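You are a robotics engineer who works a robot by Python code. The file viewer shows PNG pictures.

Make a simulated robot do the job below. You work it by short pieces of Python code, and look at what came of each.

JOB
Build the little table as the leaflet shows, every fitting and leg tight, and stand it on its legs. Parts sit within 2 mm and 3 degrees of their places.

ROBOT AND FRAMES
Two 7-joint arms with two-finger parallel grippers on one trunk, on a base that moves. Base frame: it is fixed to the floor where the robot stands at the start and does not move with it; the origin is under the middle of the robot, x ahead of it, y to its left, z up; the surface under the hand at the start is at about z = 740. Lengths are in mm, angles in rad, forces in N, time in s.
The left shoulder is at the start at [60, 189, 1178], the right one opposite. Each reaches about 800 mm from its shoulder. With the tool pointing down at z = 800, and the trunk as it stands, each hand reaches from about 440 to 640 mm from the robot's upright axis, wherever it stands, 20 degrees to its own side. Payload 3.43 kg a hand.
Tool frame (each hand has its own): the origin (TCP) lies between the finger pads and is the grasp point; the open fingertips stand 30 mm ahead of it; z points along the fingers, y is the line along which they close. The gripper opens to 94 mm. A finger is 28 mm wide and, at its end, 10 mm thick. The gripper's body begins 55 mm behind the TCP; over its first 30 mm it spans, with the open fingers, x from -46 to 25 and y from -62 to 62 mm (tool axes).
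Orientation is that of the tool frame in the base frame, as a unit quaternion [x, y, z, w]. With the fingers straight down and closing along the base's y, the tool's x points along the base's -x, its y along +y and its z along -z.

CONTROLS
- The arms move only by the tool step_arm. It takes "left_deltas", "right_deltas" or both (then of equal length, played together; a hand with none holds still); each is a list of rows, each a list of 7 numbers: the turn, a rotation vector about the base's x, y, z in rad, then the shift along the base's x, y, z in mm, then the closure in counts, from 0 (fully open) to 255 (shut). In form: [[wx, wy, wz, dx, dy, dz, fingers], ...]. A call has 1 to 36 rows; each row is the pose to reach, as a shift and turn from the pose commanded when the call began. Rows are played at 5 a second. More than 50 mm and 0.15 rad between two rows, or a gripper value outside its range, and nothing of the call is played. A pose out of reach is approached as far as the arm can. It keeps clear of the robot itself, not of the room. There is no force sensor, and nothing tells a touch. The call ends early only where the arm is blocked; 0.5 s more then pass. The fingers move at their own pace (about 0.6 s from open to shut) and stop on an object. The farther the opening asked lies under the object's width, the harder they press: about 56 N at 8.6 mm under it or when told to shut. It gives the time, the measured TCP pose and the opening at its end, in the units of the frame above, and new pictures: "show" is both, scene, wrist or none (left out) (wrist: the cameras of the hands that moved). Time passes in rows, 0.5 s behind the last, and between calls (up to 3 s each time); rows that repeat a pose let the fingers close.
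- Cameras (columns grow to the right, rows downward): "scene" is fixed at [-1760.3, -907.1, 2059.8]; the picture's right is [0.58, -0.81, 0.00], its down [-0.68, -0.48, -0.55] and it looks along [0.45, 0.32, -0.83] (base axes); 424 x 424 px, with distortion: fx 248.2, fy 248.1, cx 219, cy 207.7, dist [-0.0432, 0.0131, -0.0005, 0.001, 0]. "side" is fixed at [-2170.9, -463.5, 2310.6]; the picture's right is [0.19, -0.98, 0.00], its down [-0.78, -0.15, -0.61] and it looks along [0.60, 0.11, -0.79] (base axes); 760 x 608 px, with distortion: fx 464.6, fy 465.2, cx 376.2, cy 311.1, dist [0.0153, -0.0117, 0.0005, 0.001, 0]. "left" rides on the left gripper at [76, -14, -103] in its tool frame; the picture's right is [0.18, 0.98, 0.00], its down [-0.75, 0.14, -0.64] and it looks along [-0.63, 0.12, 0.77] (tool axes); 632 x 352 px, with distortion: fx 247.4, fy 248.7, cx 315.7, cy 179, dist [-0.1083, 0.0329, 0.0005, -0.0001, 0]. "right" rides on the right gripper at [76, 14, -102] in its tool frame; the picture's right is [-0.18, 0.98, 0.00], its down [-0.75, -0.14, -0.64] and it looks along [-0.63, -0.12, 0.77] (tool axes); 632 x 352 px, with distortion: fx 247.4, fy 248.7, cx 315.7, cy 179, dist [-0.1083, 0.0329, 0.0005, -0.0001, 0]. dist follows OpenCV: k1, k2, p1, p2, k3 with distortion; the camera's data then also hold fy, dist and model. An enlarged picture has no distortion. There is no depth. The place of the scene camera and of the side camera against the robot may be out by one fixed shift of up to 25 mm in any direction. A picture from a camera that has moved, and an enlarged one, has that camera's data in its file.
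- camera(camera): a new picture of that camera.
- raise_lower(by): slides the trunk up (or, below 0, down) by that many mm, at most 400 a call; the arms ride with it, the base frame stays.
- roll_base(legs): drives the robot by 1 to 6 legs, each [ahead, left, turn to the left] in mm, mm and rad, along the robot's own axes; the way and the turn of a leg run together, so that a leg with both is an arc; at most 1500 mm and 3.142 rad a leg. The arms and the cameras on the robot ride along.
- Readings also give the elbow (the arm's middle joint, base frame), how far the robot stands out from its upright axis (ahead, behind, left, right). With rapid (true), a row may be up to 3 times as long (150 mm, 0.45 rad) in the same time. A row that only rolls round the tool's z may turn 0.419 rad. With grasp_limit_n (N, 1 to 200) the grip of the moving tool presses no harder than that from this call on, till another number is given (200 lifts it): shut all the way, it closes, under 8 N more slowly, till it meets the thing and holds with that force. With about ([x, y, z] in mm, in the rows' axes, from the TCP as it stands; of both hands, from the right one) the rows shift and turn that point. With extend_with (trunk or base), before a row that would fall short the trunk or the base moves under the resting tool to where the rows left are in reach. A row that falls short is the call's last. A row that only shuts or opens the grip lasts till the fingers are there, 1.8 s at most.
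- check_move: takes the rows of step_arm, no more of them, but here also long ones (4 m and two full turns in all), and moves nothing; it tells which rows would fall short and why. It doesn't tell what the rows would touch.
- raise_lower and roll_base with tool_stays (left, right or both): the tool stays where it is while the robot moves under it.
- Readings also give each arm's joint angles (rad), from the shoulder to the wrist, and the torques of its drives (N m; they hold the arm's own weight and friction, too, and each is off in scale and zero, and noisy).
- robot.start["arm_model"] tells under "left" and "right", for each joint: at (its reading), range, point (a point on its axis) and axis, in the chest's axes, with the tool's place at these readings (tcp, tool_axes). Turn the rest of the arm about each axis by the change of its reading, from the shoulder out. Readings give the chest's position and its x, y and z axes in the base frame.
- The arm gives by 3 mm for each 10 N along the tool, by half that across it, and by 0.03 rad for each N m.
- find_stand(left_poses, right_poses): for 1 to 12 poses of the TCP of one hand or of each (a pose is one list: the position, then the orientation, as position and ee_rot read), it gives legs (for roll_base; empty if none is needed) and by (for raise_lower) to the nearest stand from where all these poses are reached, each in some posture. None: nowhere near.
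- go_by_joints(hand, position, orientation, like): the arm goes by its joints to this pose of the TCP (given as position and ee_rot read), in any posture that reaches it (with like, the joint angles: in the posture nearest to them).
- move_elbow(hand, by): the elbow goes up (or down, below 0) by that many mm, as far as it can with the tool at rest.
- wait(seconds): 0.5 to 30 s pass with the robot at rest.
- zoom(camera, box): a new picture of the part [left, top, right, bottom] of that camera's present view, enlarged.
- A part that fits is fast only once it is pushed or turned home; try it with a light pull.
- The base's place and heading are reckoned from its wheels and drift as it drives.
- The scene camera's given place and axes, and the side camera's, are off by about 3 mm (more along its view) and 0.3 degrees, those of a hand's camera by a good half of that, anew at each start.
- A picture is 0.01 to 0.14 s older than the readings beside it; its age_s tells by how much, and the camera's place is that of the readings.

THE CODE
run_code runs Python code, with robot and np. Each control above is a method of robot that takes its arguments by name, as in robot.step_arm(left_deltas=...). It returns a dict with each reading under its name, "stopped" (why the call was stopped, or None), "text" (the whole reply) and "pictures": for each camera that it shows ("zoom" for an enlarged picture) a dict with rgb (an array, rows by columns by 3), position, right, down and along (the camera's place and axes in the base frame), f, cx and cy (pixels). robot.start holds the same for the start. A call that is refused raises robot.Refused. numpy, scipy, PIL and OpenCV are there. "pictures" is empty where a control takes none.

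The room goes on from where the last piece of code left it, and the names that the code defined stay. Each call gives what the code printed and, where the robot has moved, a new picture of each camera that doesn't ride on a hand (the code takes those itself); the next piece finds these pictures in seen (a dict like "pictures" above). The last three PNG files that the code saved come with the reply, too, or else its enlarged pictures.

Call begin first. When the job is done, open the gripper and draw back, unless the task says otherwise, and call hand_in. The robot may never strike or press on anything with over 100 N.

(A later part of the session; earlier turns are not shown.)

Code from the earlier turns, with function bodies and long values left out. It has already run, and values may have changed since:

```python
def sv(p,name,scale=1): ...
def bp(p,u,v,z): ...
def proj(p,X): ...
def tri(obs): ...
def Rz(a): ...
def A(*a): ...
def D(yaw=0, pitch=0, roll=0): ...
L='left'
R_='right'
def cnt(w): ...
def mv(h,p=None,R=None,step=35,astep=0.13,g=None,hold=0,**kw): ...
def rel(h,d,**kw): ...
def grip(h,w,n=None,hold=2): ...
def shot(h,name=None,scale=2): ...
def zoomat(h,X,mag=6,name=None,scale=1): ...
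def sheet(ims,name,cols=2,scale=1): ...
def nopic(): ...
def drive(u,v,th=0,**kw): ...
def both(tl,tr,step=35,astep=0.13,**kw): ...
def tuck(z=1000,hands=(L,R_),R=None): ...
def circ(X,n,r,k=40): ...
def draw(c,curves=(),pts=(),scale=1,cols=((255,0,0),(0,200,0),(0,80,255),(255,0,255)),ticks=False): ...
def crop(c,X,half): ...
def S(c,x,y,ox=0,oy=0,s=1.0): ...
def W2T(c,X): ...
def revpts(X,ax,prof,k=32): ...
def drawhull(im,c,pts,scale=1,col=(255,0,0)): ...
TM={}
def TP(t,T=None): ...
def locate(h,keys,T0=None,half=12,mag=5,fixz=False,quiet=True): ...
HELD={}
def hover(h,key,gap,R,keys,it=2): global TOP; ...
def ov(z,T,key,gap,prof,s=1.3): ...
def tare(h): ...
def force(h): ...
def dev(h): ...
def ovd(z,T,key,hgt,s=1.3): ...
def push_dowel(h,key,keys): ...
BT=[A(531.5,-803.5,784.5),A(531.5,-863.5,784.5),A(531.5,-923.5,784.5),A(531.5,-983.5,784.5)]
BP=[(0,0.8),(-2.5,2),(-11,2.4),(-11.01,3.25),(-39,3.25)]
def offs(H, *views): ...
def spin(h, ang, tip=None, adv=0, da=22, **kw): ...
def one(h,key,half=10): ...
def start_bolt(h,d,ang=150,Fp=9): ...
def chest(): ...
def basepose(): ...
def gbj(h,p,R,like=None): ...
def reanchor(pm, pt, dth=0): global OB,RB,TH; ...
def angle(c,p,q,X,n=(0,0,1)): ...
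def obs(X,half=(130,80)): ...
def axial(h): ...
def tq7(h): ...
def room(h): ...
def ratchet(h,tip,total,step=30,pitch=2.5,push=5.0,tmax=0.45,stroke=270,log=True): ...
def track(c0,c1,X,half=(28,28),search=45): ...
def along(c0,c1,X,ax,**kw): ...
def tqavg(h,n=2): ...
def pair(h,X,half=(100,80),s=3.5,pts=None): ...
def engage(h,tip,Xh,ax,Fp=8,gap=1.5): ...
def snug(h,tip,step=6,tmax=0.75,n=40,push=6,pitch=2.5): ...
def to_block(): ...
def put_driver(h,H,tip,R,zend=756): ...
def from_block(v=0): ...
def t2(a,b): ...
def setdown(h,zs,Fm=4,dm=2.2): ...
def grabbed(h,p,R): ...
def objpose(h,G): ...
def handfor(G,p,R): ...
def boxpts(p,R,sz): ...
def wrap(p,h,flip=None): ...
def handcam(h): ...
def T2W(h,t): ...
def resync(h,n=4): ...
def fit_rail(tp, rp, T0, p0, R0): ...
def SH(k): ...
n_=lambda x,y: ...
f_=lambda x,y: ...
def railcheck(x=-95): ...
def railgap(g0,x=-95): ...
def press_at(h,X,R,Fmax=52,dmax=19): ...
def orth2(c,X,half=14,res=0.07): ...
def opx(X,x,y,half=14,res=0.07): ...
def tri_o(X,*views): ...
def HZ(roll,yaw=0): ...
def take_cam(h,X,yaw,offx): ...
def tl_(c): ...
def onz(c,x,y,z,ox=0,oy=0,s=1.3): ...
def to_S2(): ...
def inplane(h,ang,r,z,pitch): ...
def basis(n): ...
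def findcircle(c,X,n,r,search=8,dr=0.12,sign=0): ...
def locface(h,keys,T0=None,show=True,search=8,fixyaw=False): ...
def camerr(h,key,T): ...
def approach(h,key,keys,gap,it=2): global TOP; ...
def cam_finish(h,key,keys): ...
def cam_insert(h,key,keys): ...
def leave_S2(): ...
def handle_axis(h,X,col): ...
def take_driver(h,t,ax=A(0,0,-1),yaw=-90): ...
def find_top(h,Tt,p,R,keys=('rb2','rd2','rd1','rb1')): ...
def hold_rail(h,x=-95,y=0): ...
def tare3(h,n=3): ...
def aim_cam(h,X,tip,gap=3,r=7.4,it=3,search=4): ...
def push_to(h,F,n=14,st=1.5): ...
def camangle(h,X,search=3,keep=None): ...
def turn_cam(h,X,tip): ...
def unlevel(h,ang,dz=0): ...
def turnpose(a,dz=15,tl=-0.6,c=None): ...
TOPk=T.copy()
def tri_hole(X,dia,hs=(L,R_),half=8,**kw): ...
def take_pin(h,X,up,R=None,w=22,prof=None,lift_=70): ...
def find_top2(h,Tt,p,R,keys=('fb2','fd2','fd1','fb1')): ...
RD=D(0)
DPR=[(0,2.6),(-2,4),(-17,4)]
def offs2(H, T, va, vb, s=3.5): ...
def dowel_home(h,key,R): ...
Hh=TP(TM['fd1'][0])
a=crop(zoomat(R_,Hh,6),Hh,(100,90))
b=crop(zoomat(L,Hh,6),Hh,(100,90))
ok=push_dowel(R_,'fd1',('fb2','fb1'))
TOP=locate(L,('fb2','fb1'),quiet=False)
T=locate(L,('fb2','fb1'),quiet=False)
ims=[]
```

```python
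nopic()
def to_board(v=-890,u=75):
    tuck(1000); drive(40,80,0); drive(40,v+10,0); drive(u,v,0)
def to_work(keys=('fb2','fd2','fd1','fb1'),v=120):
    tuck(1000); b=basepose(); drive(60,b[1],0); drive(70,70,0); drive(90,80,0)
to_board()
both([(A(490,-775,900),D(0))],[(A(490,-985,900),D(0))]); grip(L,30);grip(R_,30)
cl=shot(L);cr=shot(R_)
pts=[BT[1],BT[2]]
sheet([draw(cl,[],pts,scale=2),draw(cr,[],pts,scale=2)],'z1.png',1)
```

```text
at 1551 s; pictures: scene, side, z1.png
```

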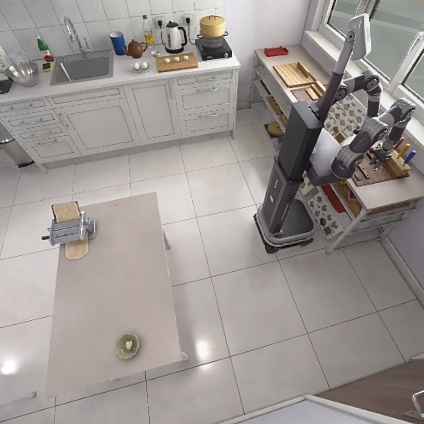

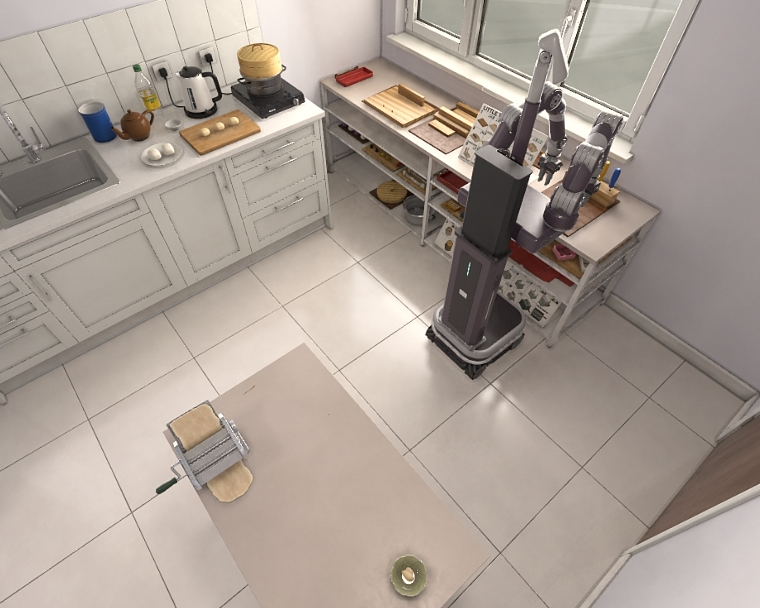

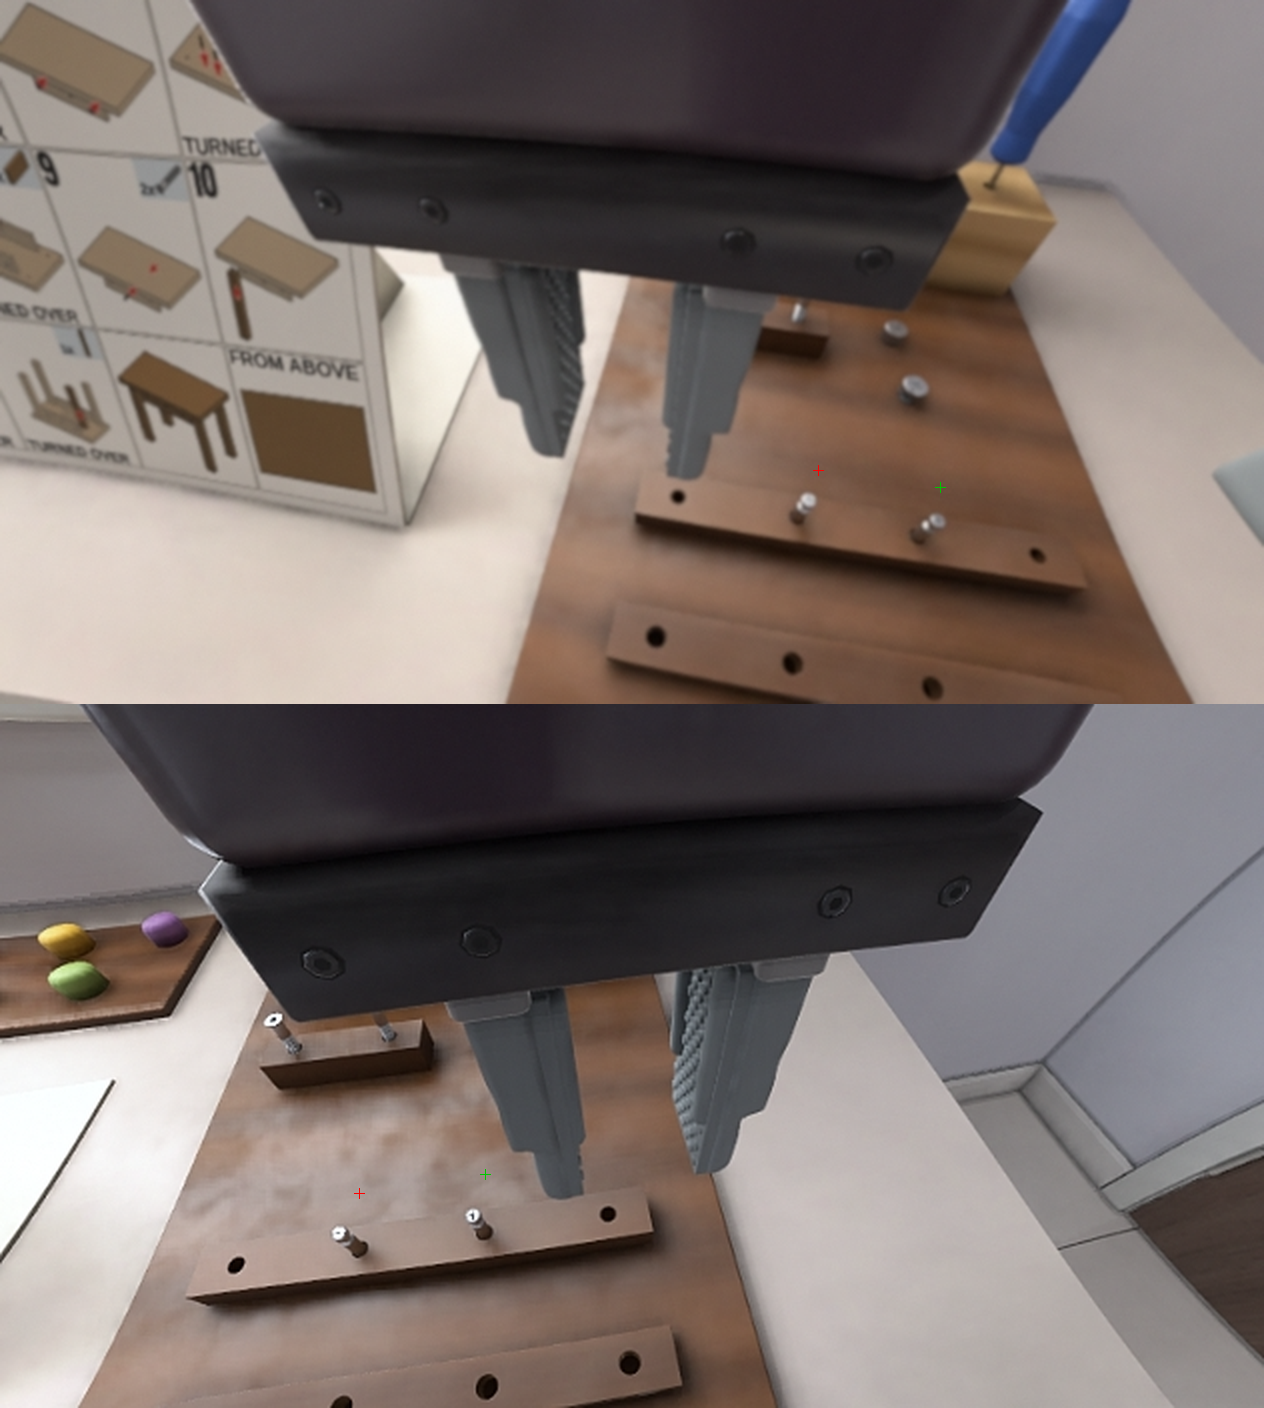

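```python
nopic()
d1=tri([S(cl,808,498,s=2),S(cr,339,1233-704,s=2)]);d2=tri([S(cl,938,520,s=2),S(cr,473,1216-704,s=2)]);print(d1,d2)
ims=[];ZZ=[]
for X in (d1[0],d2[0]):
    for h in (L,R_):
        z=crop(zoomat(h,X,6),X,(70,70));ZZ.append(z);ims.append(draw(z,[circ(X,(0,0,1),3.25)],scale=4))
sheet(ims,'z1.png',2)
```

```text
(array([ 514.24, -857.26,  785.77]), [1.33, 1.33]) (array([ 512.46, -917.8 ,  786.37]), [1.15, 1.15])
at 1551 s; pictures: z1.png
```

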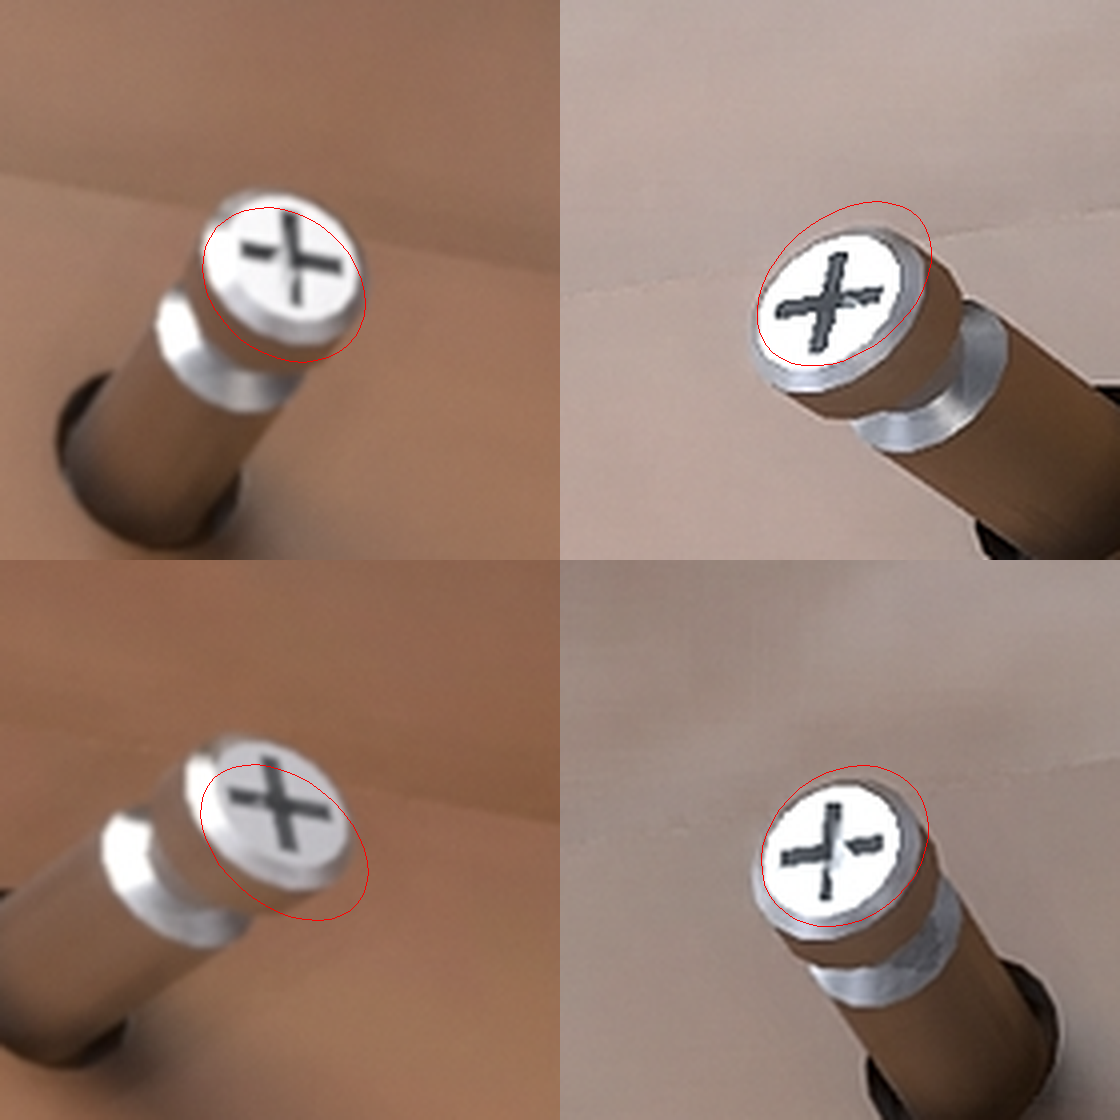

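```python
nopic()
B1=bp(*S(ZZ[0],291,258,s=4),786.5);B2=bp(*S(ZZ[3],270,291,s=4),786.5);print(B1,B2)
mv(R_,A(450,-1080,920),D(0))
zl=take_pin(L,B1,14); mv(L,A(420,-720,920),D(0))
zr=take_pin(R_,B2,14)
ims=[]
for zs,X in ((zl,B1),(zr,B2)):
    ims.append(draw(crop(zs[0],X,(110,100)),[circ(X,(0,0,1),2.6)],scale=2));ims.append(draw(crop(zs[1],X,(110,100)),[circ(X,(0,0,1),2.6)],scale=2))
    t=crop(tl_(zs[2]),(0,0,35),(110,100));ims.append(drawhull(draw(t,[],[A(0,0,52)],scale=2),t,revpts(A(0,0,52),(0,0,1),BP),2,(0,0,255)))
sheet(ims,'z1.png',3)
print([W2T(zl[0],bp(zl[0],*proj(zl[0],B1),786.5)),W2T(zr[0],B2)])
```

```text
[ 515.09 -857.39  786.5 ] [ 512.28 -917.24  786.5 ]
left grip 4.5 [ 1.12 -1.07 -0.2 ] [ 1.92 -1.84 -1.05]
4.5
right grip 4.4 [-0.46  3.54  0.  ] [ 0.12  1.45 -0.5 ]
4.4
[array([-0.02,  0.01, 14.  ]), array([-0.04,  0.01, 14.  ])]
at 1567 s; pictures: scene, side, z1.png
```

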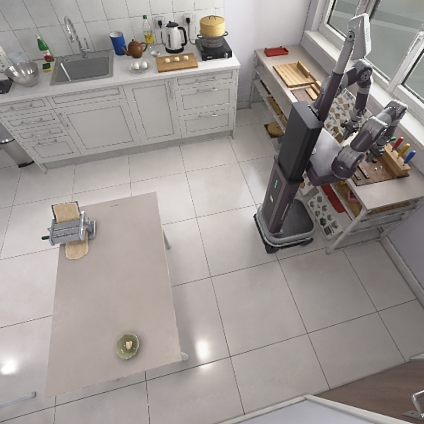

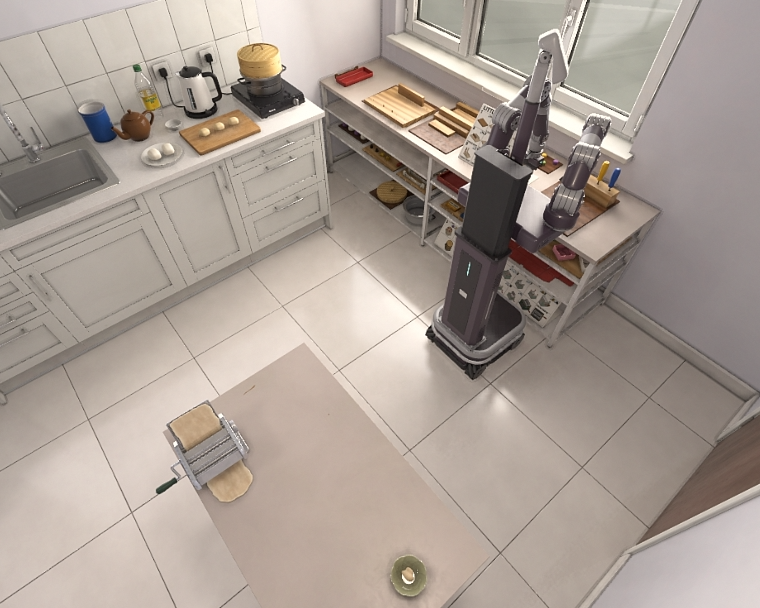

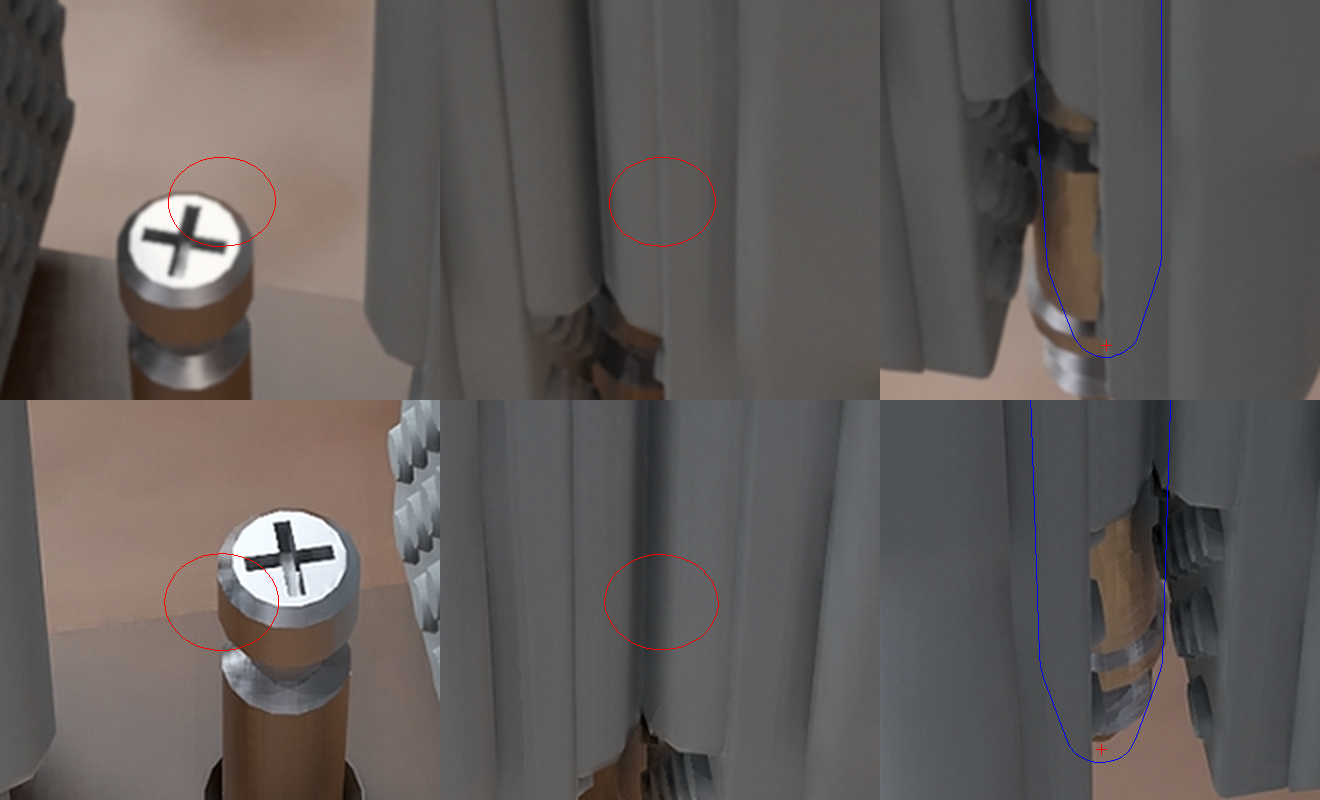

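```python
nopic()
reanchor(B1,A(533,-862,0))
to_work()
mv(L,A(500,360,900),D(0),hold=2); c=shot(L); sv(dict(rgb=draw(c,[boxpts(TP((0,0,-12.5),TOPk),Rz(0),(270,375,25))],scale=2)),'z1.png')
T=find_top2(L,TOPk,A(500,360,900),D(0),keys=('fb2','fb1'));print(T)
```

```text
reanchor [17.91 -4.61] 0 base [  93.06 -895.77   -0.  ]
(np.float64(12.649110640673518), np.float64(11.0), np.float64(-8.0))
locate ['fb2', 'fb1'] [562.51 354.48 769.61   0.19] res 0.01
[562.51 354.48 769.61   0.19]
at 1582 s; pictures: scene, side, z1.png
```

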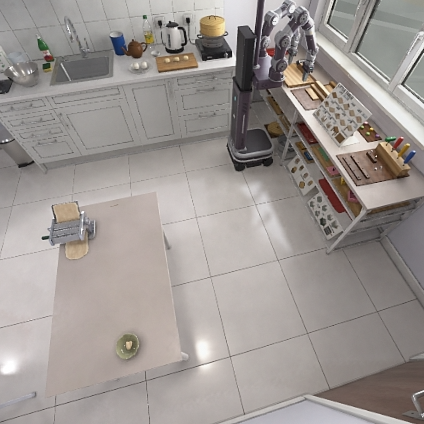

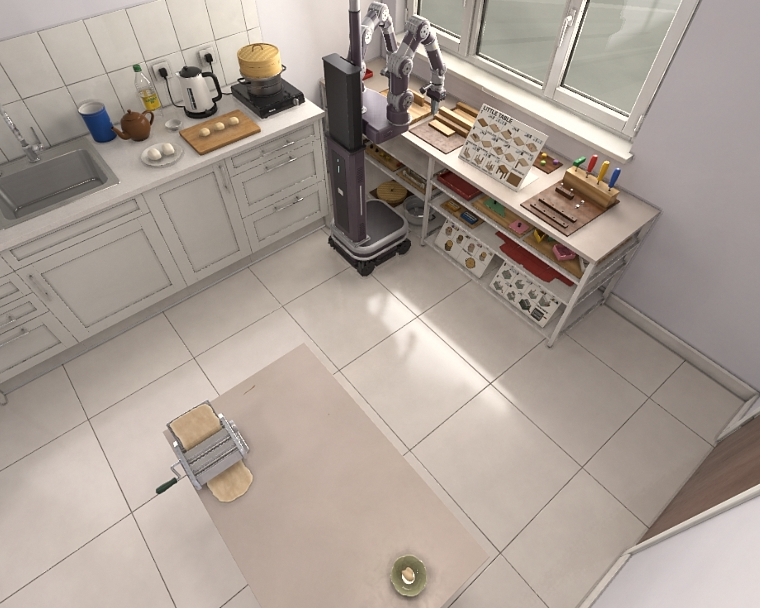

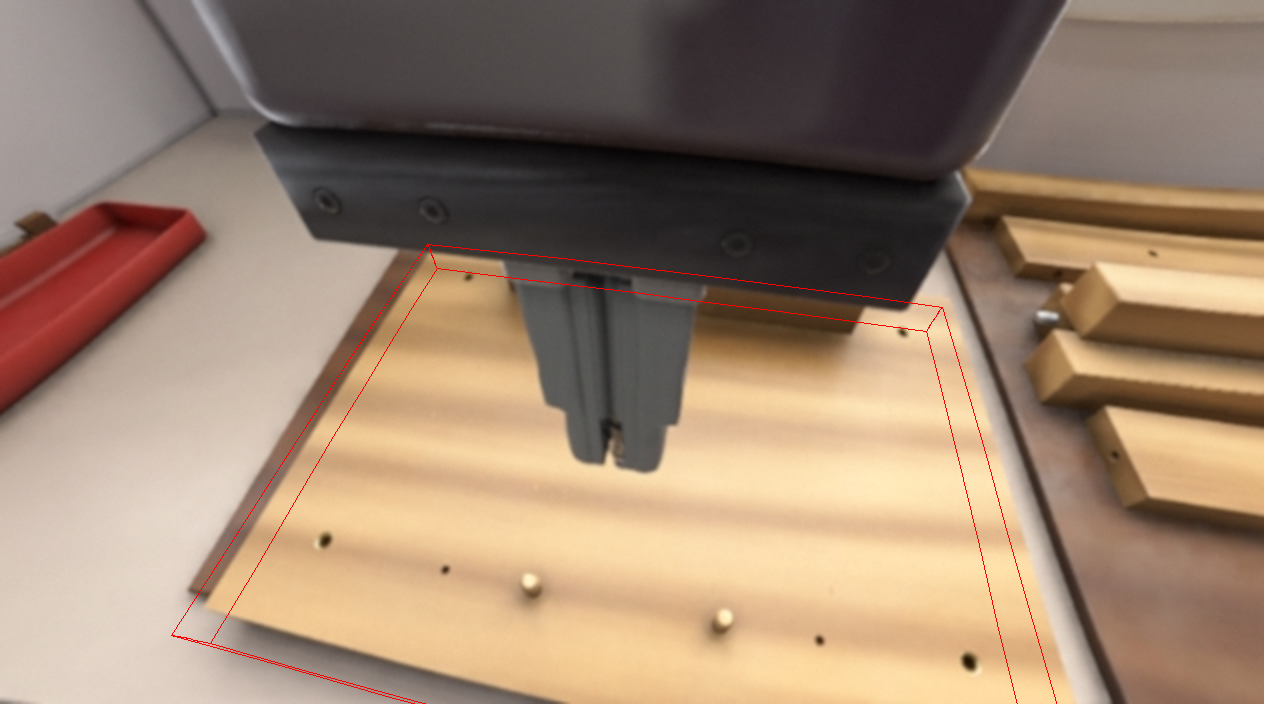

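```python
nopic()
reanchor(T,TOPk,T[3]-TOPk[3]); TOP=TOPk.copy()
tuck(950); drive(90,120,0); resync(L); resync(R_)
mv(L,A(480,360,880),D(0),hold=2); TOP=locate(L,('fb2','fb1'),quiet=False,fixz=True)
HELD[L]=A(2.2,0,52);HELD[R_]=A(-1.3,0,51)
def bolt_hover(h,key,gap=5):
    o=R_ if h==L else L;sg=-1 if h==L else 1
    Hh=TP(TM[key][0]);mv(h,Hh+A(0,0,45)-RD@HELD[h],RD,hold=2);f=one(h,key)
    if f is not None: print('hole',f-Hh);Hh=f
    mv(o,A(Hh[0]+28,Hh[1]+sg*197,862),D(0,0,-15*sg),hold=1)
    mv(h,Hh+A(0,0,gap)-RD@HELD[h],RD,step=12,hold=2)
    return Hh
def bolt_look(h,Hh,gap):
    o=R_ if h==L else L;Xm=Hh+A(0,0,6)
    a=crop(zoomat(h,Xm,6),Xm,(100,100));b=crop(zoomat(o,Xm,6),Xm,(100,100))
    f=lambda z:drawhull(draw(z,[circ(Hh,(0,0,1),2.12)],[Hh+A(0,0,gap)],scale=3.5),z,revpts(Hh+A(0,0,gap),(0,0,-1),BP),3.5,(0,0,255))
    sheet([f(a),f(b)],'z1.png',2);return a,b
Hh=bolt_hover(L,'fb2');a,b=bolt_look(L,Hh,5)
```

```text
reanchor [-12.71   6.45] 0.21 base [73.93 89.13 -0.  ]
resync left [-1.14 -0.17  0.75] [0. 0. 0.]
resync right [-0.91  0.21 -0.8 ] [0. 0. 0.]
locate ['fb2', 'fb1'] [552.16 360.71 770.87   0.01] res 0.85
hole [0.4  0.39 0.  ]
at 1597 s; pictures: scene, side, z1.png
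```

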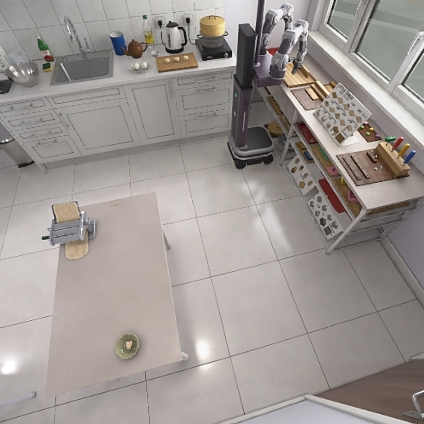

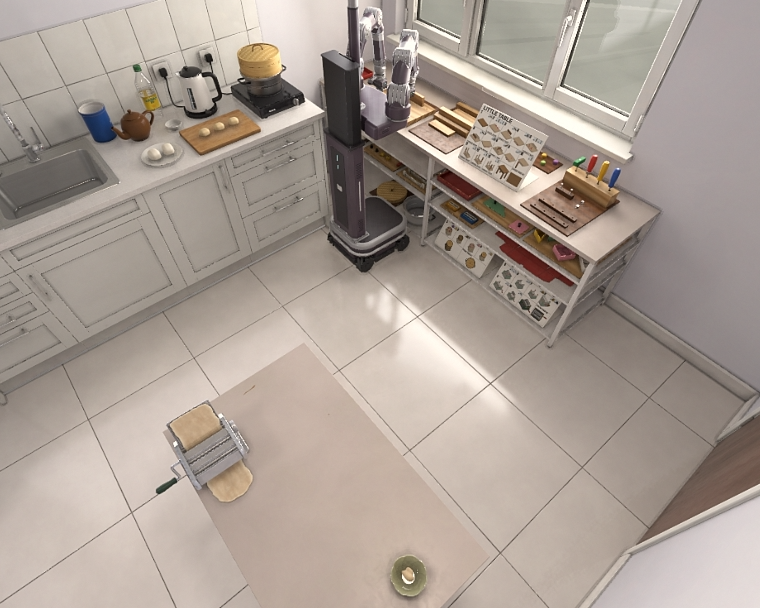

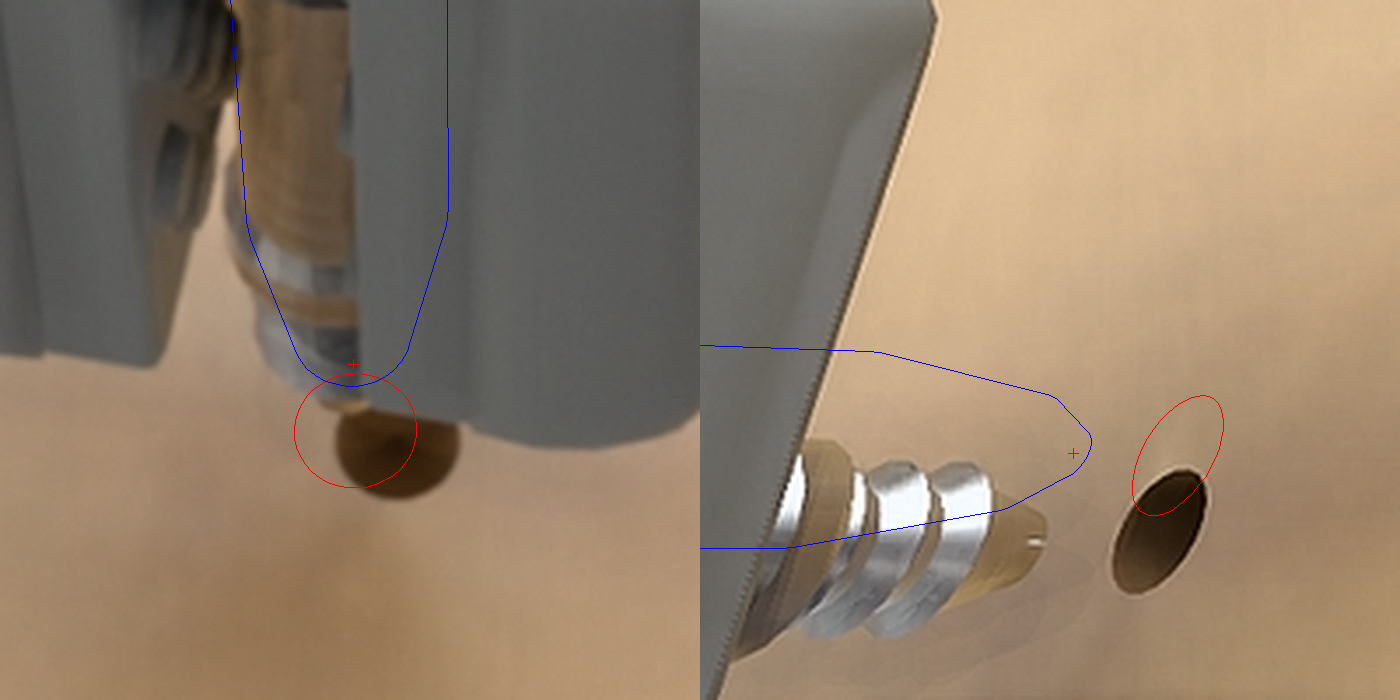

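```python
nopic()
s=3.5
d,res=offs(Hh,(S(a,352,382,s=s),S(a,397,442,s=s)),(S(b,325,546,s=s),S(b,460,532,s=s)));print(d,res)
rel(L,A(0,0,2.5)-d,step=3,hold=2);a,b=bolt_look(L,Hh,2.5)
```

```text
[-0.29  1.45  4.85] [0.08, 0.08]
at 1599 s; pictures: scene, side, z1.png
```

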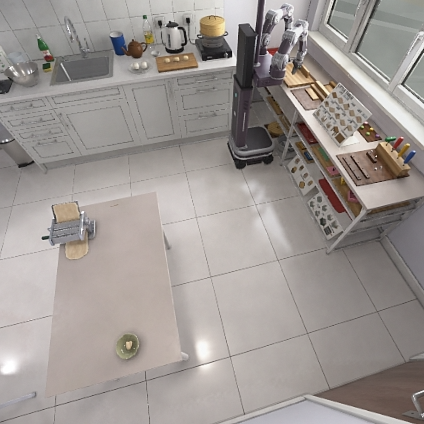

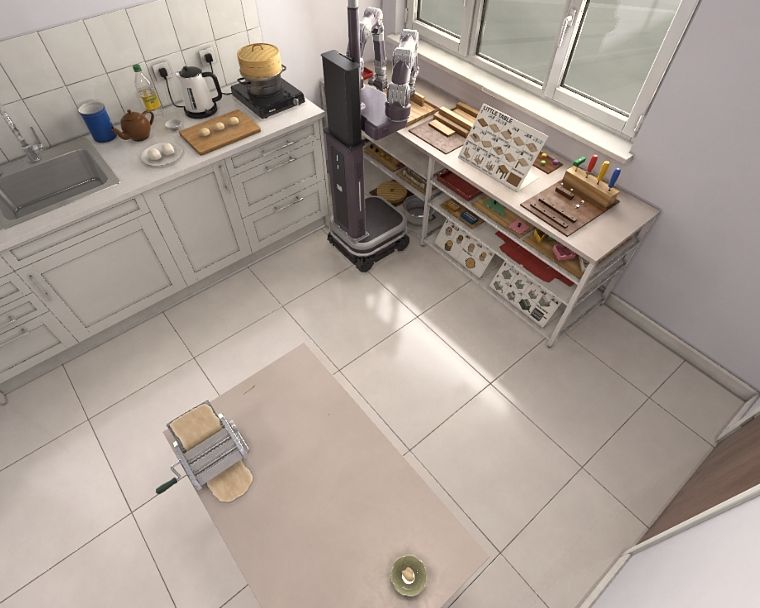

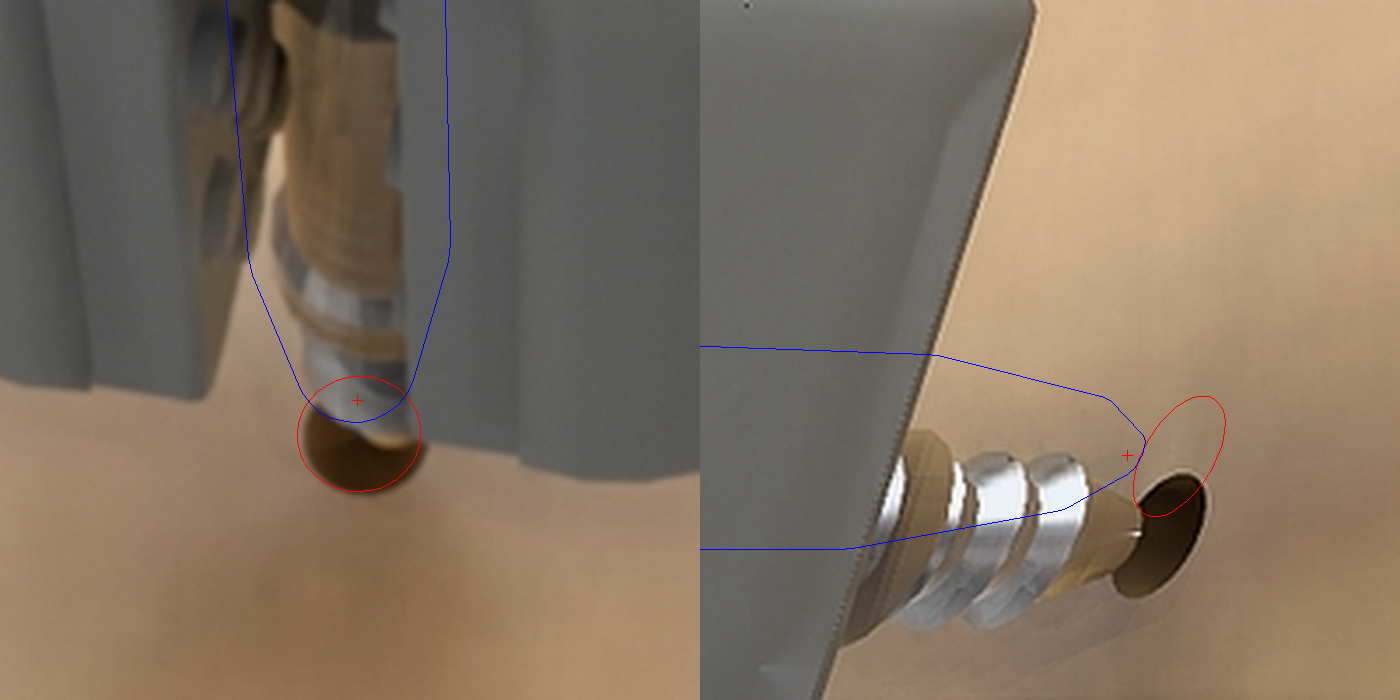

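```python
nopic()
d,res=offs(Hh,(S(a,397,415,s=s),S(a,366,437,s=s)),(S(b,422,537,s=s),S(b,461,535,s=s)));print(d,res)
d[:2]*=0.65
F=start_bolt(L,d)
Xm=Hh+A(0,0,8);b=crop(zoomat(R_,Xm,6),Xm,(160,100));sheet([draw(b,[],[],scale=3.5)],'z1.png',1)
```

```text
[-0.34 -1.2   2.89] [0.04, 0.04]
0 [-1.12  1.76 -0.94] [0.17 0.42 0.48] tip z -0.5
1 [-0.02  1.15 -1.84] [-1.37  0.47  1.69] tip z -2.5
2 [ 0.05  1.07 -0.24] [ 2.7   0.08 -6.32] tip z -4.5
3 [0.31 0.5  2.76] [ 1.97  1.53 -8.71] tip z -6.5
4 [0.45 0.49 4.66] [  5.19   0.53 -16.13] tip z -8.5
tq7 -0.05 [-0.38  0.68  3.86] [  3.98   2.26 -15.05]
tq7 -0.22 [-2.29 -1.16  3.56] [  3.99   0.16 -11.91]
tq7 -0.26 [-1.93  2.28  2.96] [ 2.72 -3.07 -7.04]
pull [-1.63  2.55 -2.8 ] [-0.79 -2.39 10.82]
at 1609 s; pictures: scene, side, z1.png
```

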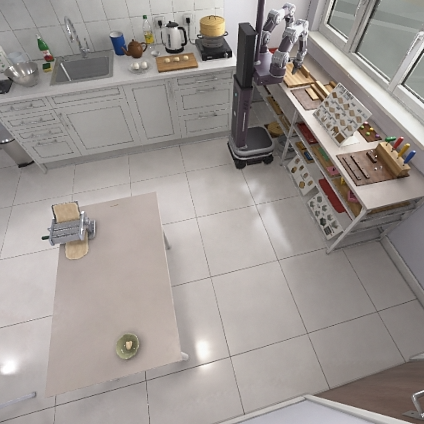

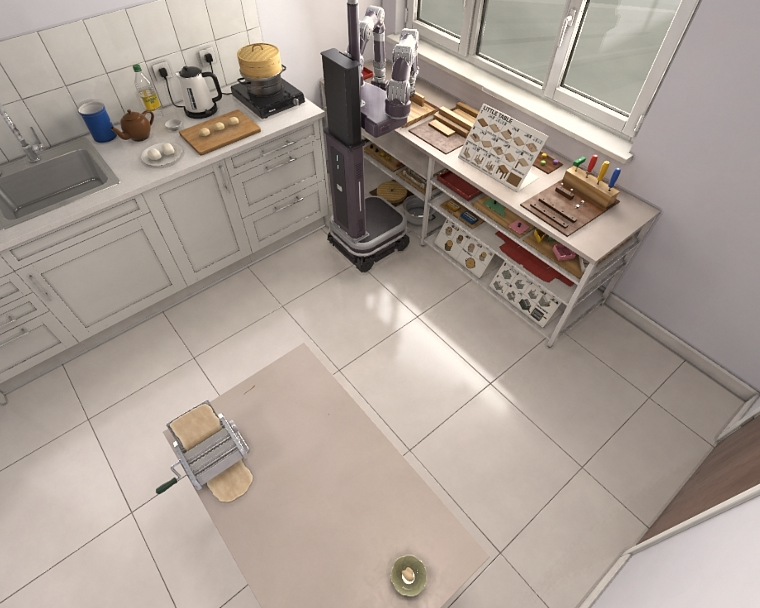

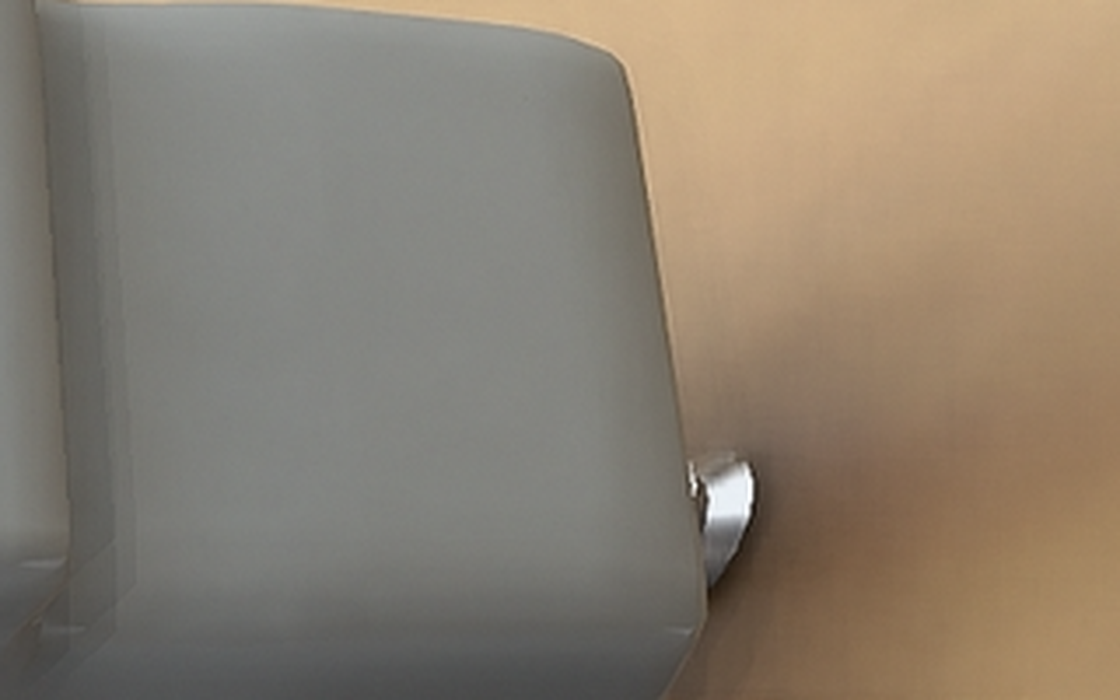

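```python
nopic()
grip(L,24,hold=3); rel(L,(0,0,55),step=12,hold=1); spin(L,-150)
mv(L,A(480,500,880),D(0))
mv(R_,A(455,260,880),RD)
Hh=bolt_hover(R_,'fb1');a,b=bolt_look(R_,Hh,5)
```

```text
hole [-1.75  0.2   0.  ]
at 1620 s; pictures: scene, side, z1.png
```

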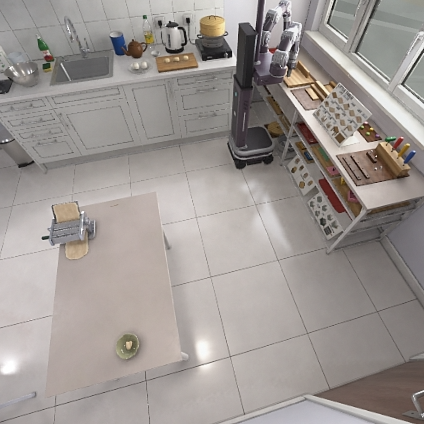

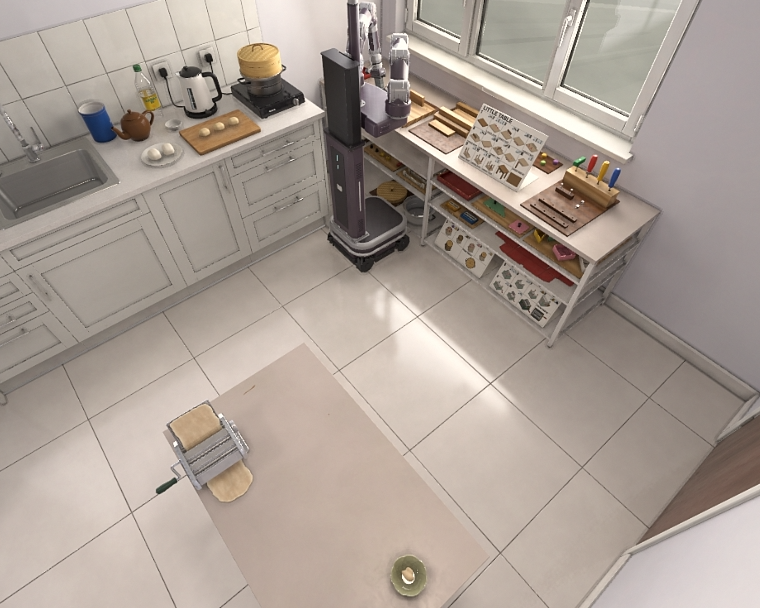

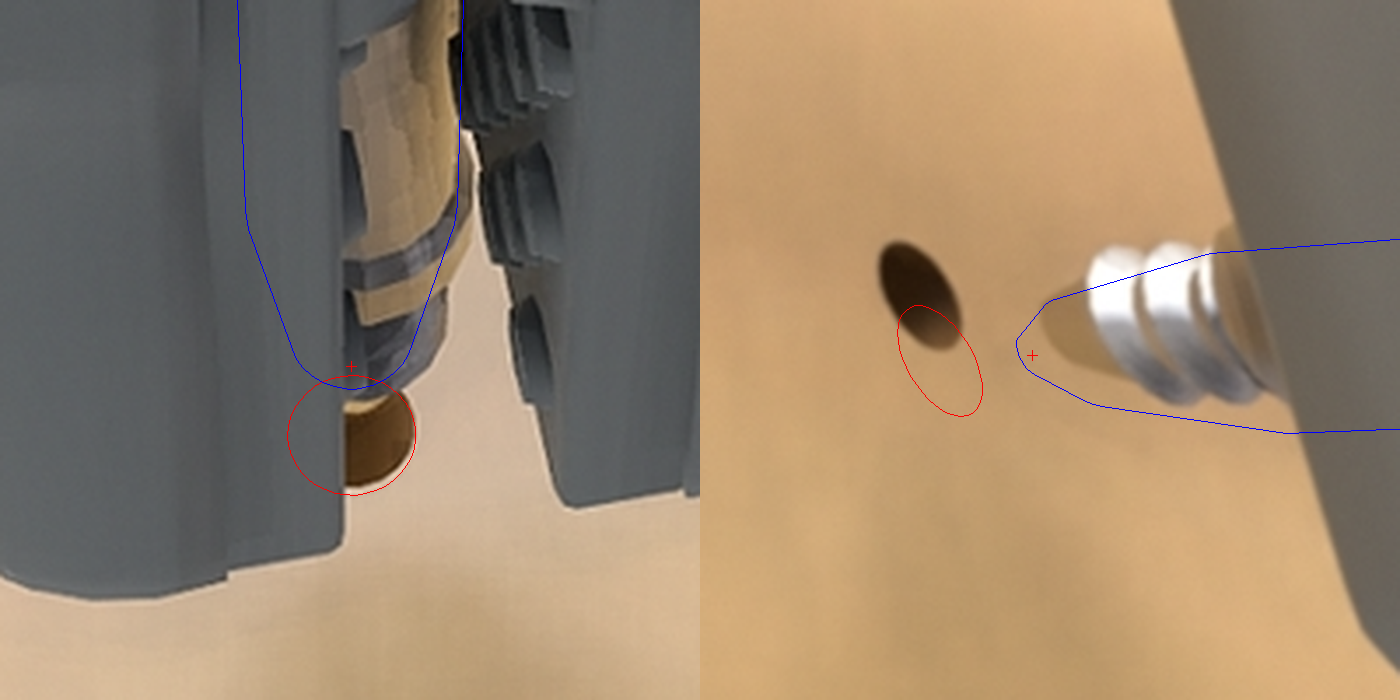

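```python
nopic()
d,res=offs(Hh,(S(a,350,380,s=s),S(a,349,428,s=s)),(S(b,360,328,s=s),S(b,220,296,s=s)));print(d,res)
rel(R_,A(0,0,2.8)-d,step=3,hold=2);a,b=bolt_look(R_,Hh,2.5)
```

```text
[-1.7   0.26  7.16] [0.06, 0.06]
at 1620 s; pictures: scene, side, z1.png
```

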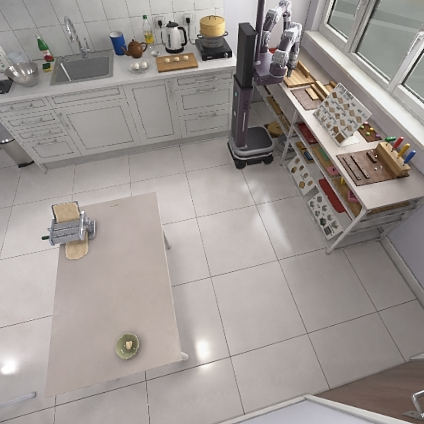

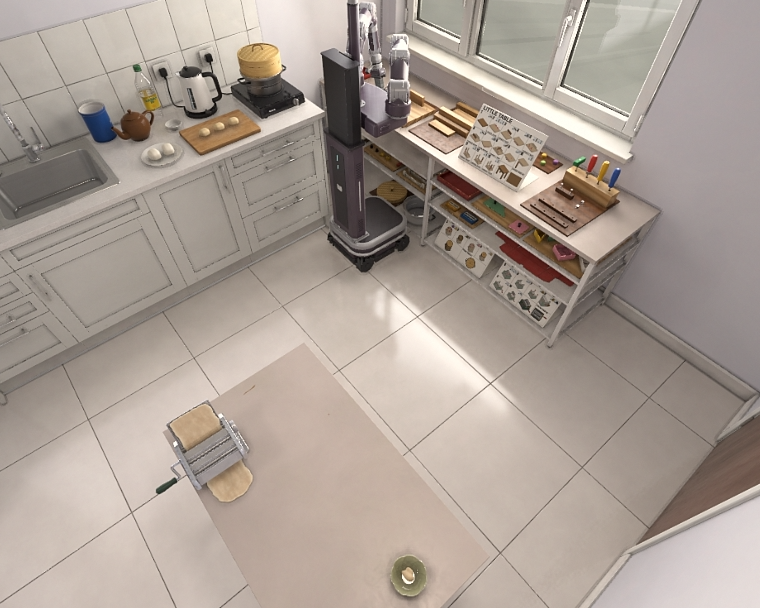

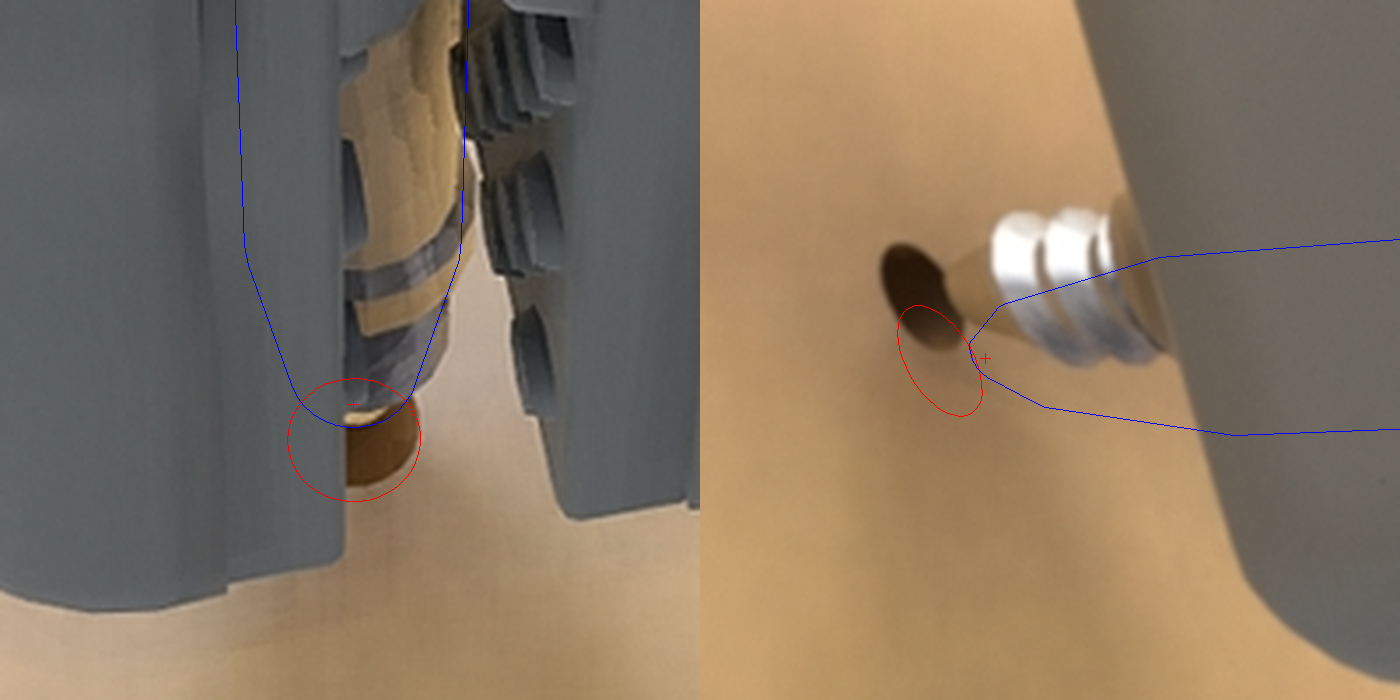

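```python
nopic()
d,res=offs(Hh,(S(a,352,392,s=s),S(a,353,426,s=s)),(S(b,262,292,s=s),S(b,222,297,s=s)));print(d,res)
d[:2]*=0.6
rel(L,(0,30,30))
print(room(R_))
F=start_bolt(R_,d)
if F[2]>4:
    grip(R_,24,hold=3); rel(R_,(0,0,55),step=12,hold=1); spin(R_,-150); mv(R_,A(420,100,900),RD)
    mv(L,TP((-100,0,110)),RD,g=cnt(94),hold=2); sv(shot(L),'z1.png',2)
```

```text
[0.08 0.01 2.24] [0.0, 0.0]
(np.float64(114.87803792373005), np.float64(211.7079053008392))
0 [-0.79  1.01  1.62] [ 0.41  1.42 -0.85] tip z -0.5
1 [0.05 0.84 1.32] [ 0.78  0.09 -0.37] tip z -2.5
2 [-1.7   1.26  3.22] [ 1.71  2.5  -4.87] tip z -4.5
3 [-1.56  1.26  5.02] [ 4.33  3.55 -9.01] tip z -6.5
tq7 0.1 [0.18 0.52 3.62] [ 1.75  1.25 -7.58]
tq7 0.11 [-0.58  0.65  3.52] [ 3.13  2.16 -5.97]
Traceback (most recent call last):
  File "code162", line 6, in <module>
    F=start_bolt(R_,d)
  File "code53", line 9, in start_bolt
    spin(h,ang/3,HELD[h],0.3);print('tq7',round(TQ(h)[6]-T0Q[h][6],2),dev(h),force(h))
    ~~~~^^^^^^^^^^^^^^^^^^^^^
Stop: CHECK: right hand would fall short: row 4, 5, 6, 7 (row 4: joint 7 at its end (1 is at the shoulder); short by 2.0 mm and 0.105 rad; another posture of the arm reaches the last pose; with extend_with the robot looks for a place from which the rows are in reach)
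at 1627 s; pictures: scene, side
```

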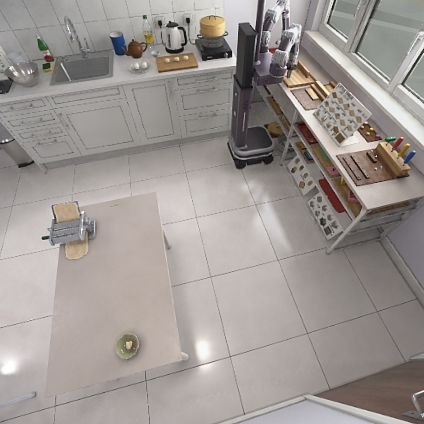

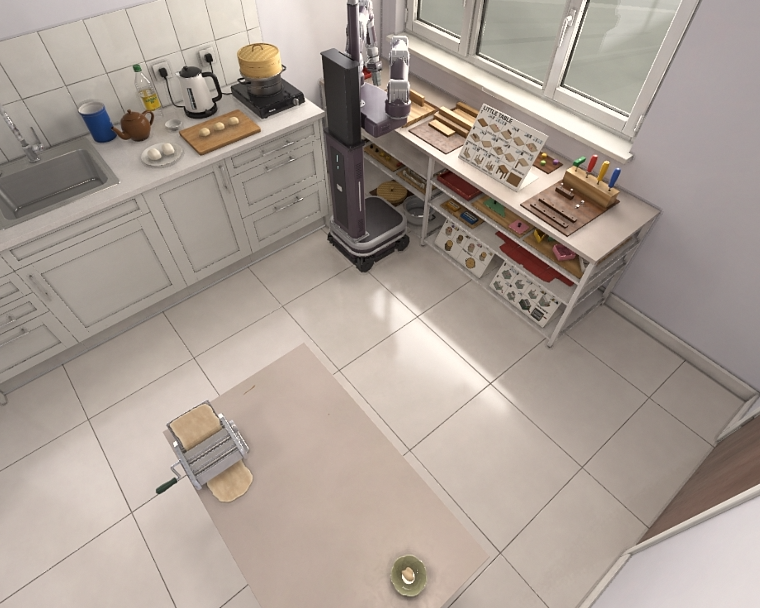

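```python
nopic()
spin(R_,12,HELD[R_],0.1)
rel(R_,(0,0,max(dev(R_)[2],1)+1.5),step=2,hold=1);F=force(R_);print('pull',dev(R_),F)
if F[2]>4:
    rel(R_,(0,0,-2.5),hold=1);print(force(R_),dev(R_))
    grip(R_,18,hold=3); spin(R_,-112,HELD[R_]); tare(R_); print(grip(R_,0,hold=4),force(R_))
    rel(R_,(0,0,-3),hold=1)
    for i in range(2): spin(R_,35,HELD[R_],0.2);print(tq7(R_),force(R_),dev(R_))
    rel(R_,(0,0,6),step=2,hold=1);print('pull',dev(R_),force(R_));rel(R_,(0,0,-2.5),hold=1)
```

```text
pull [ 0.35  0.46 -0.8 ] [ 0.88 -2.38  4.54]
[ 2.82 -0.74 -1.56] [0.5 0.6 1.9]
4.4 [-1.84 -5.22  3.37]
0.03 [-0.52 -0.52 -6.46] [0.89 0.4  3.2 ]
0.07 [-0.54  1.11 -4.36] [-0.19  0.72  1.4 ]
pull [-1.06  0.19 -3.6 ] [-2.46 -2.29 12.73]
at 1639 s; pictures: scene, side
```

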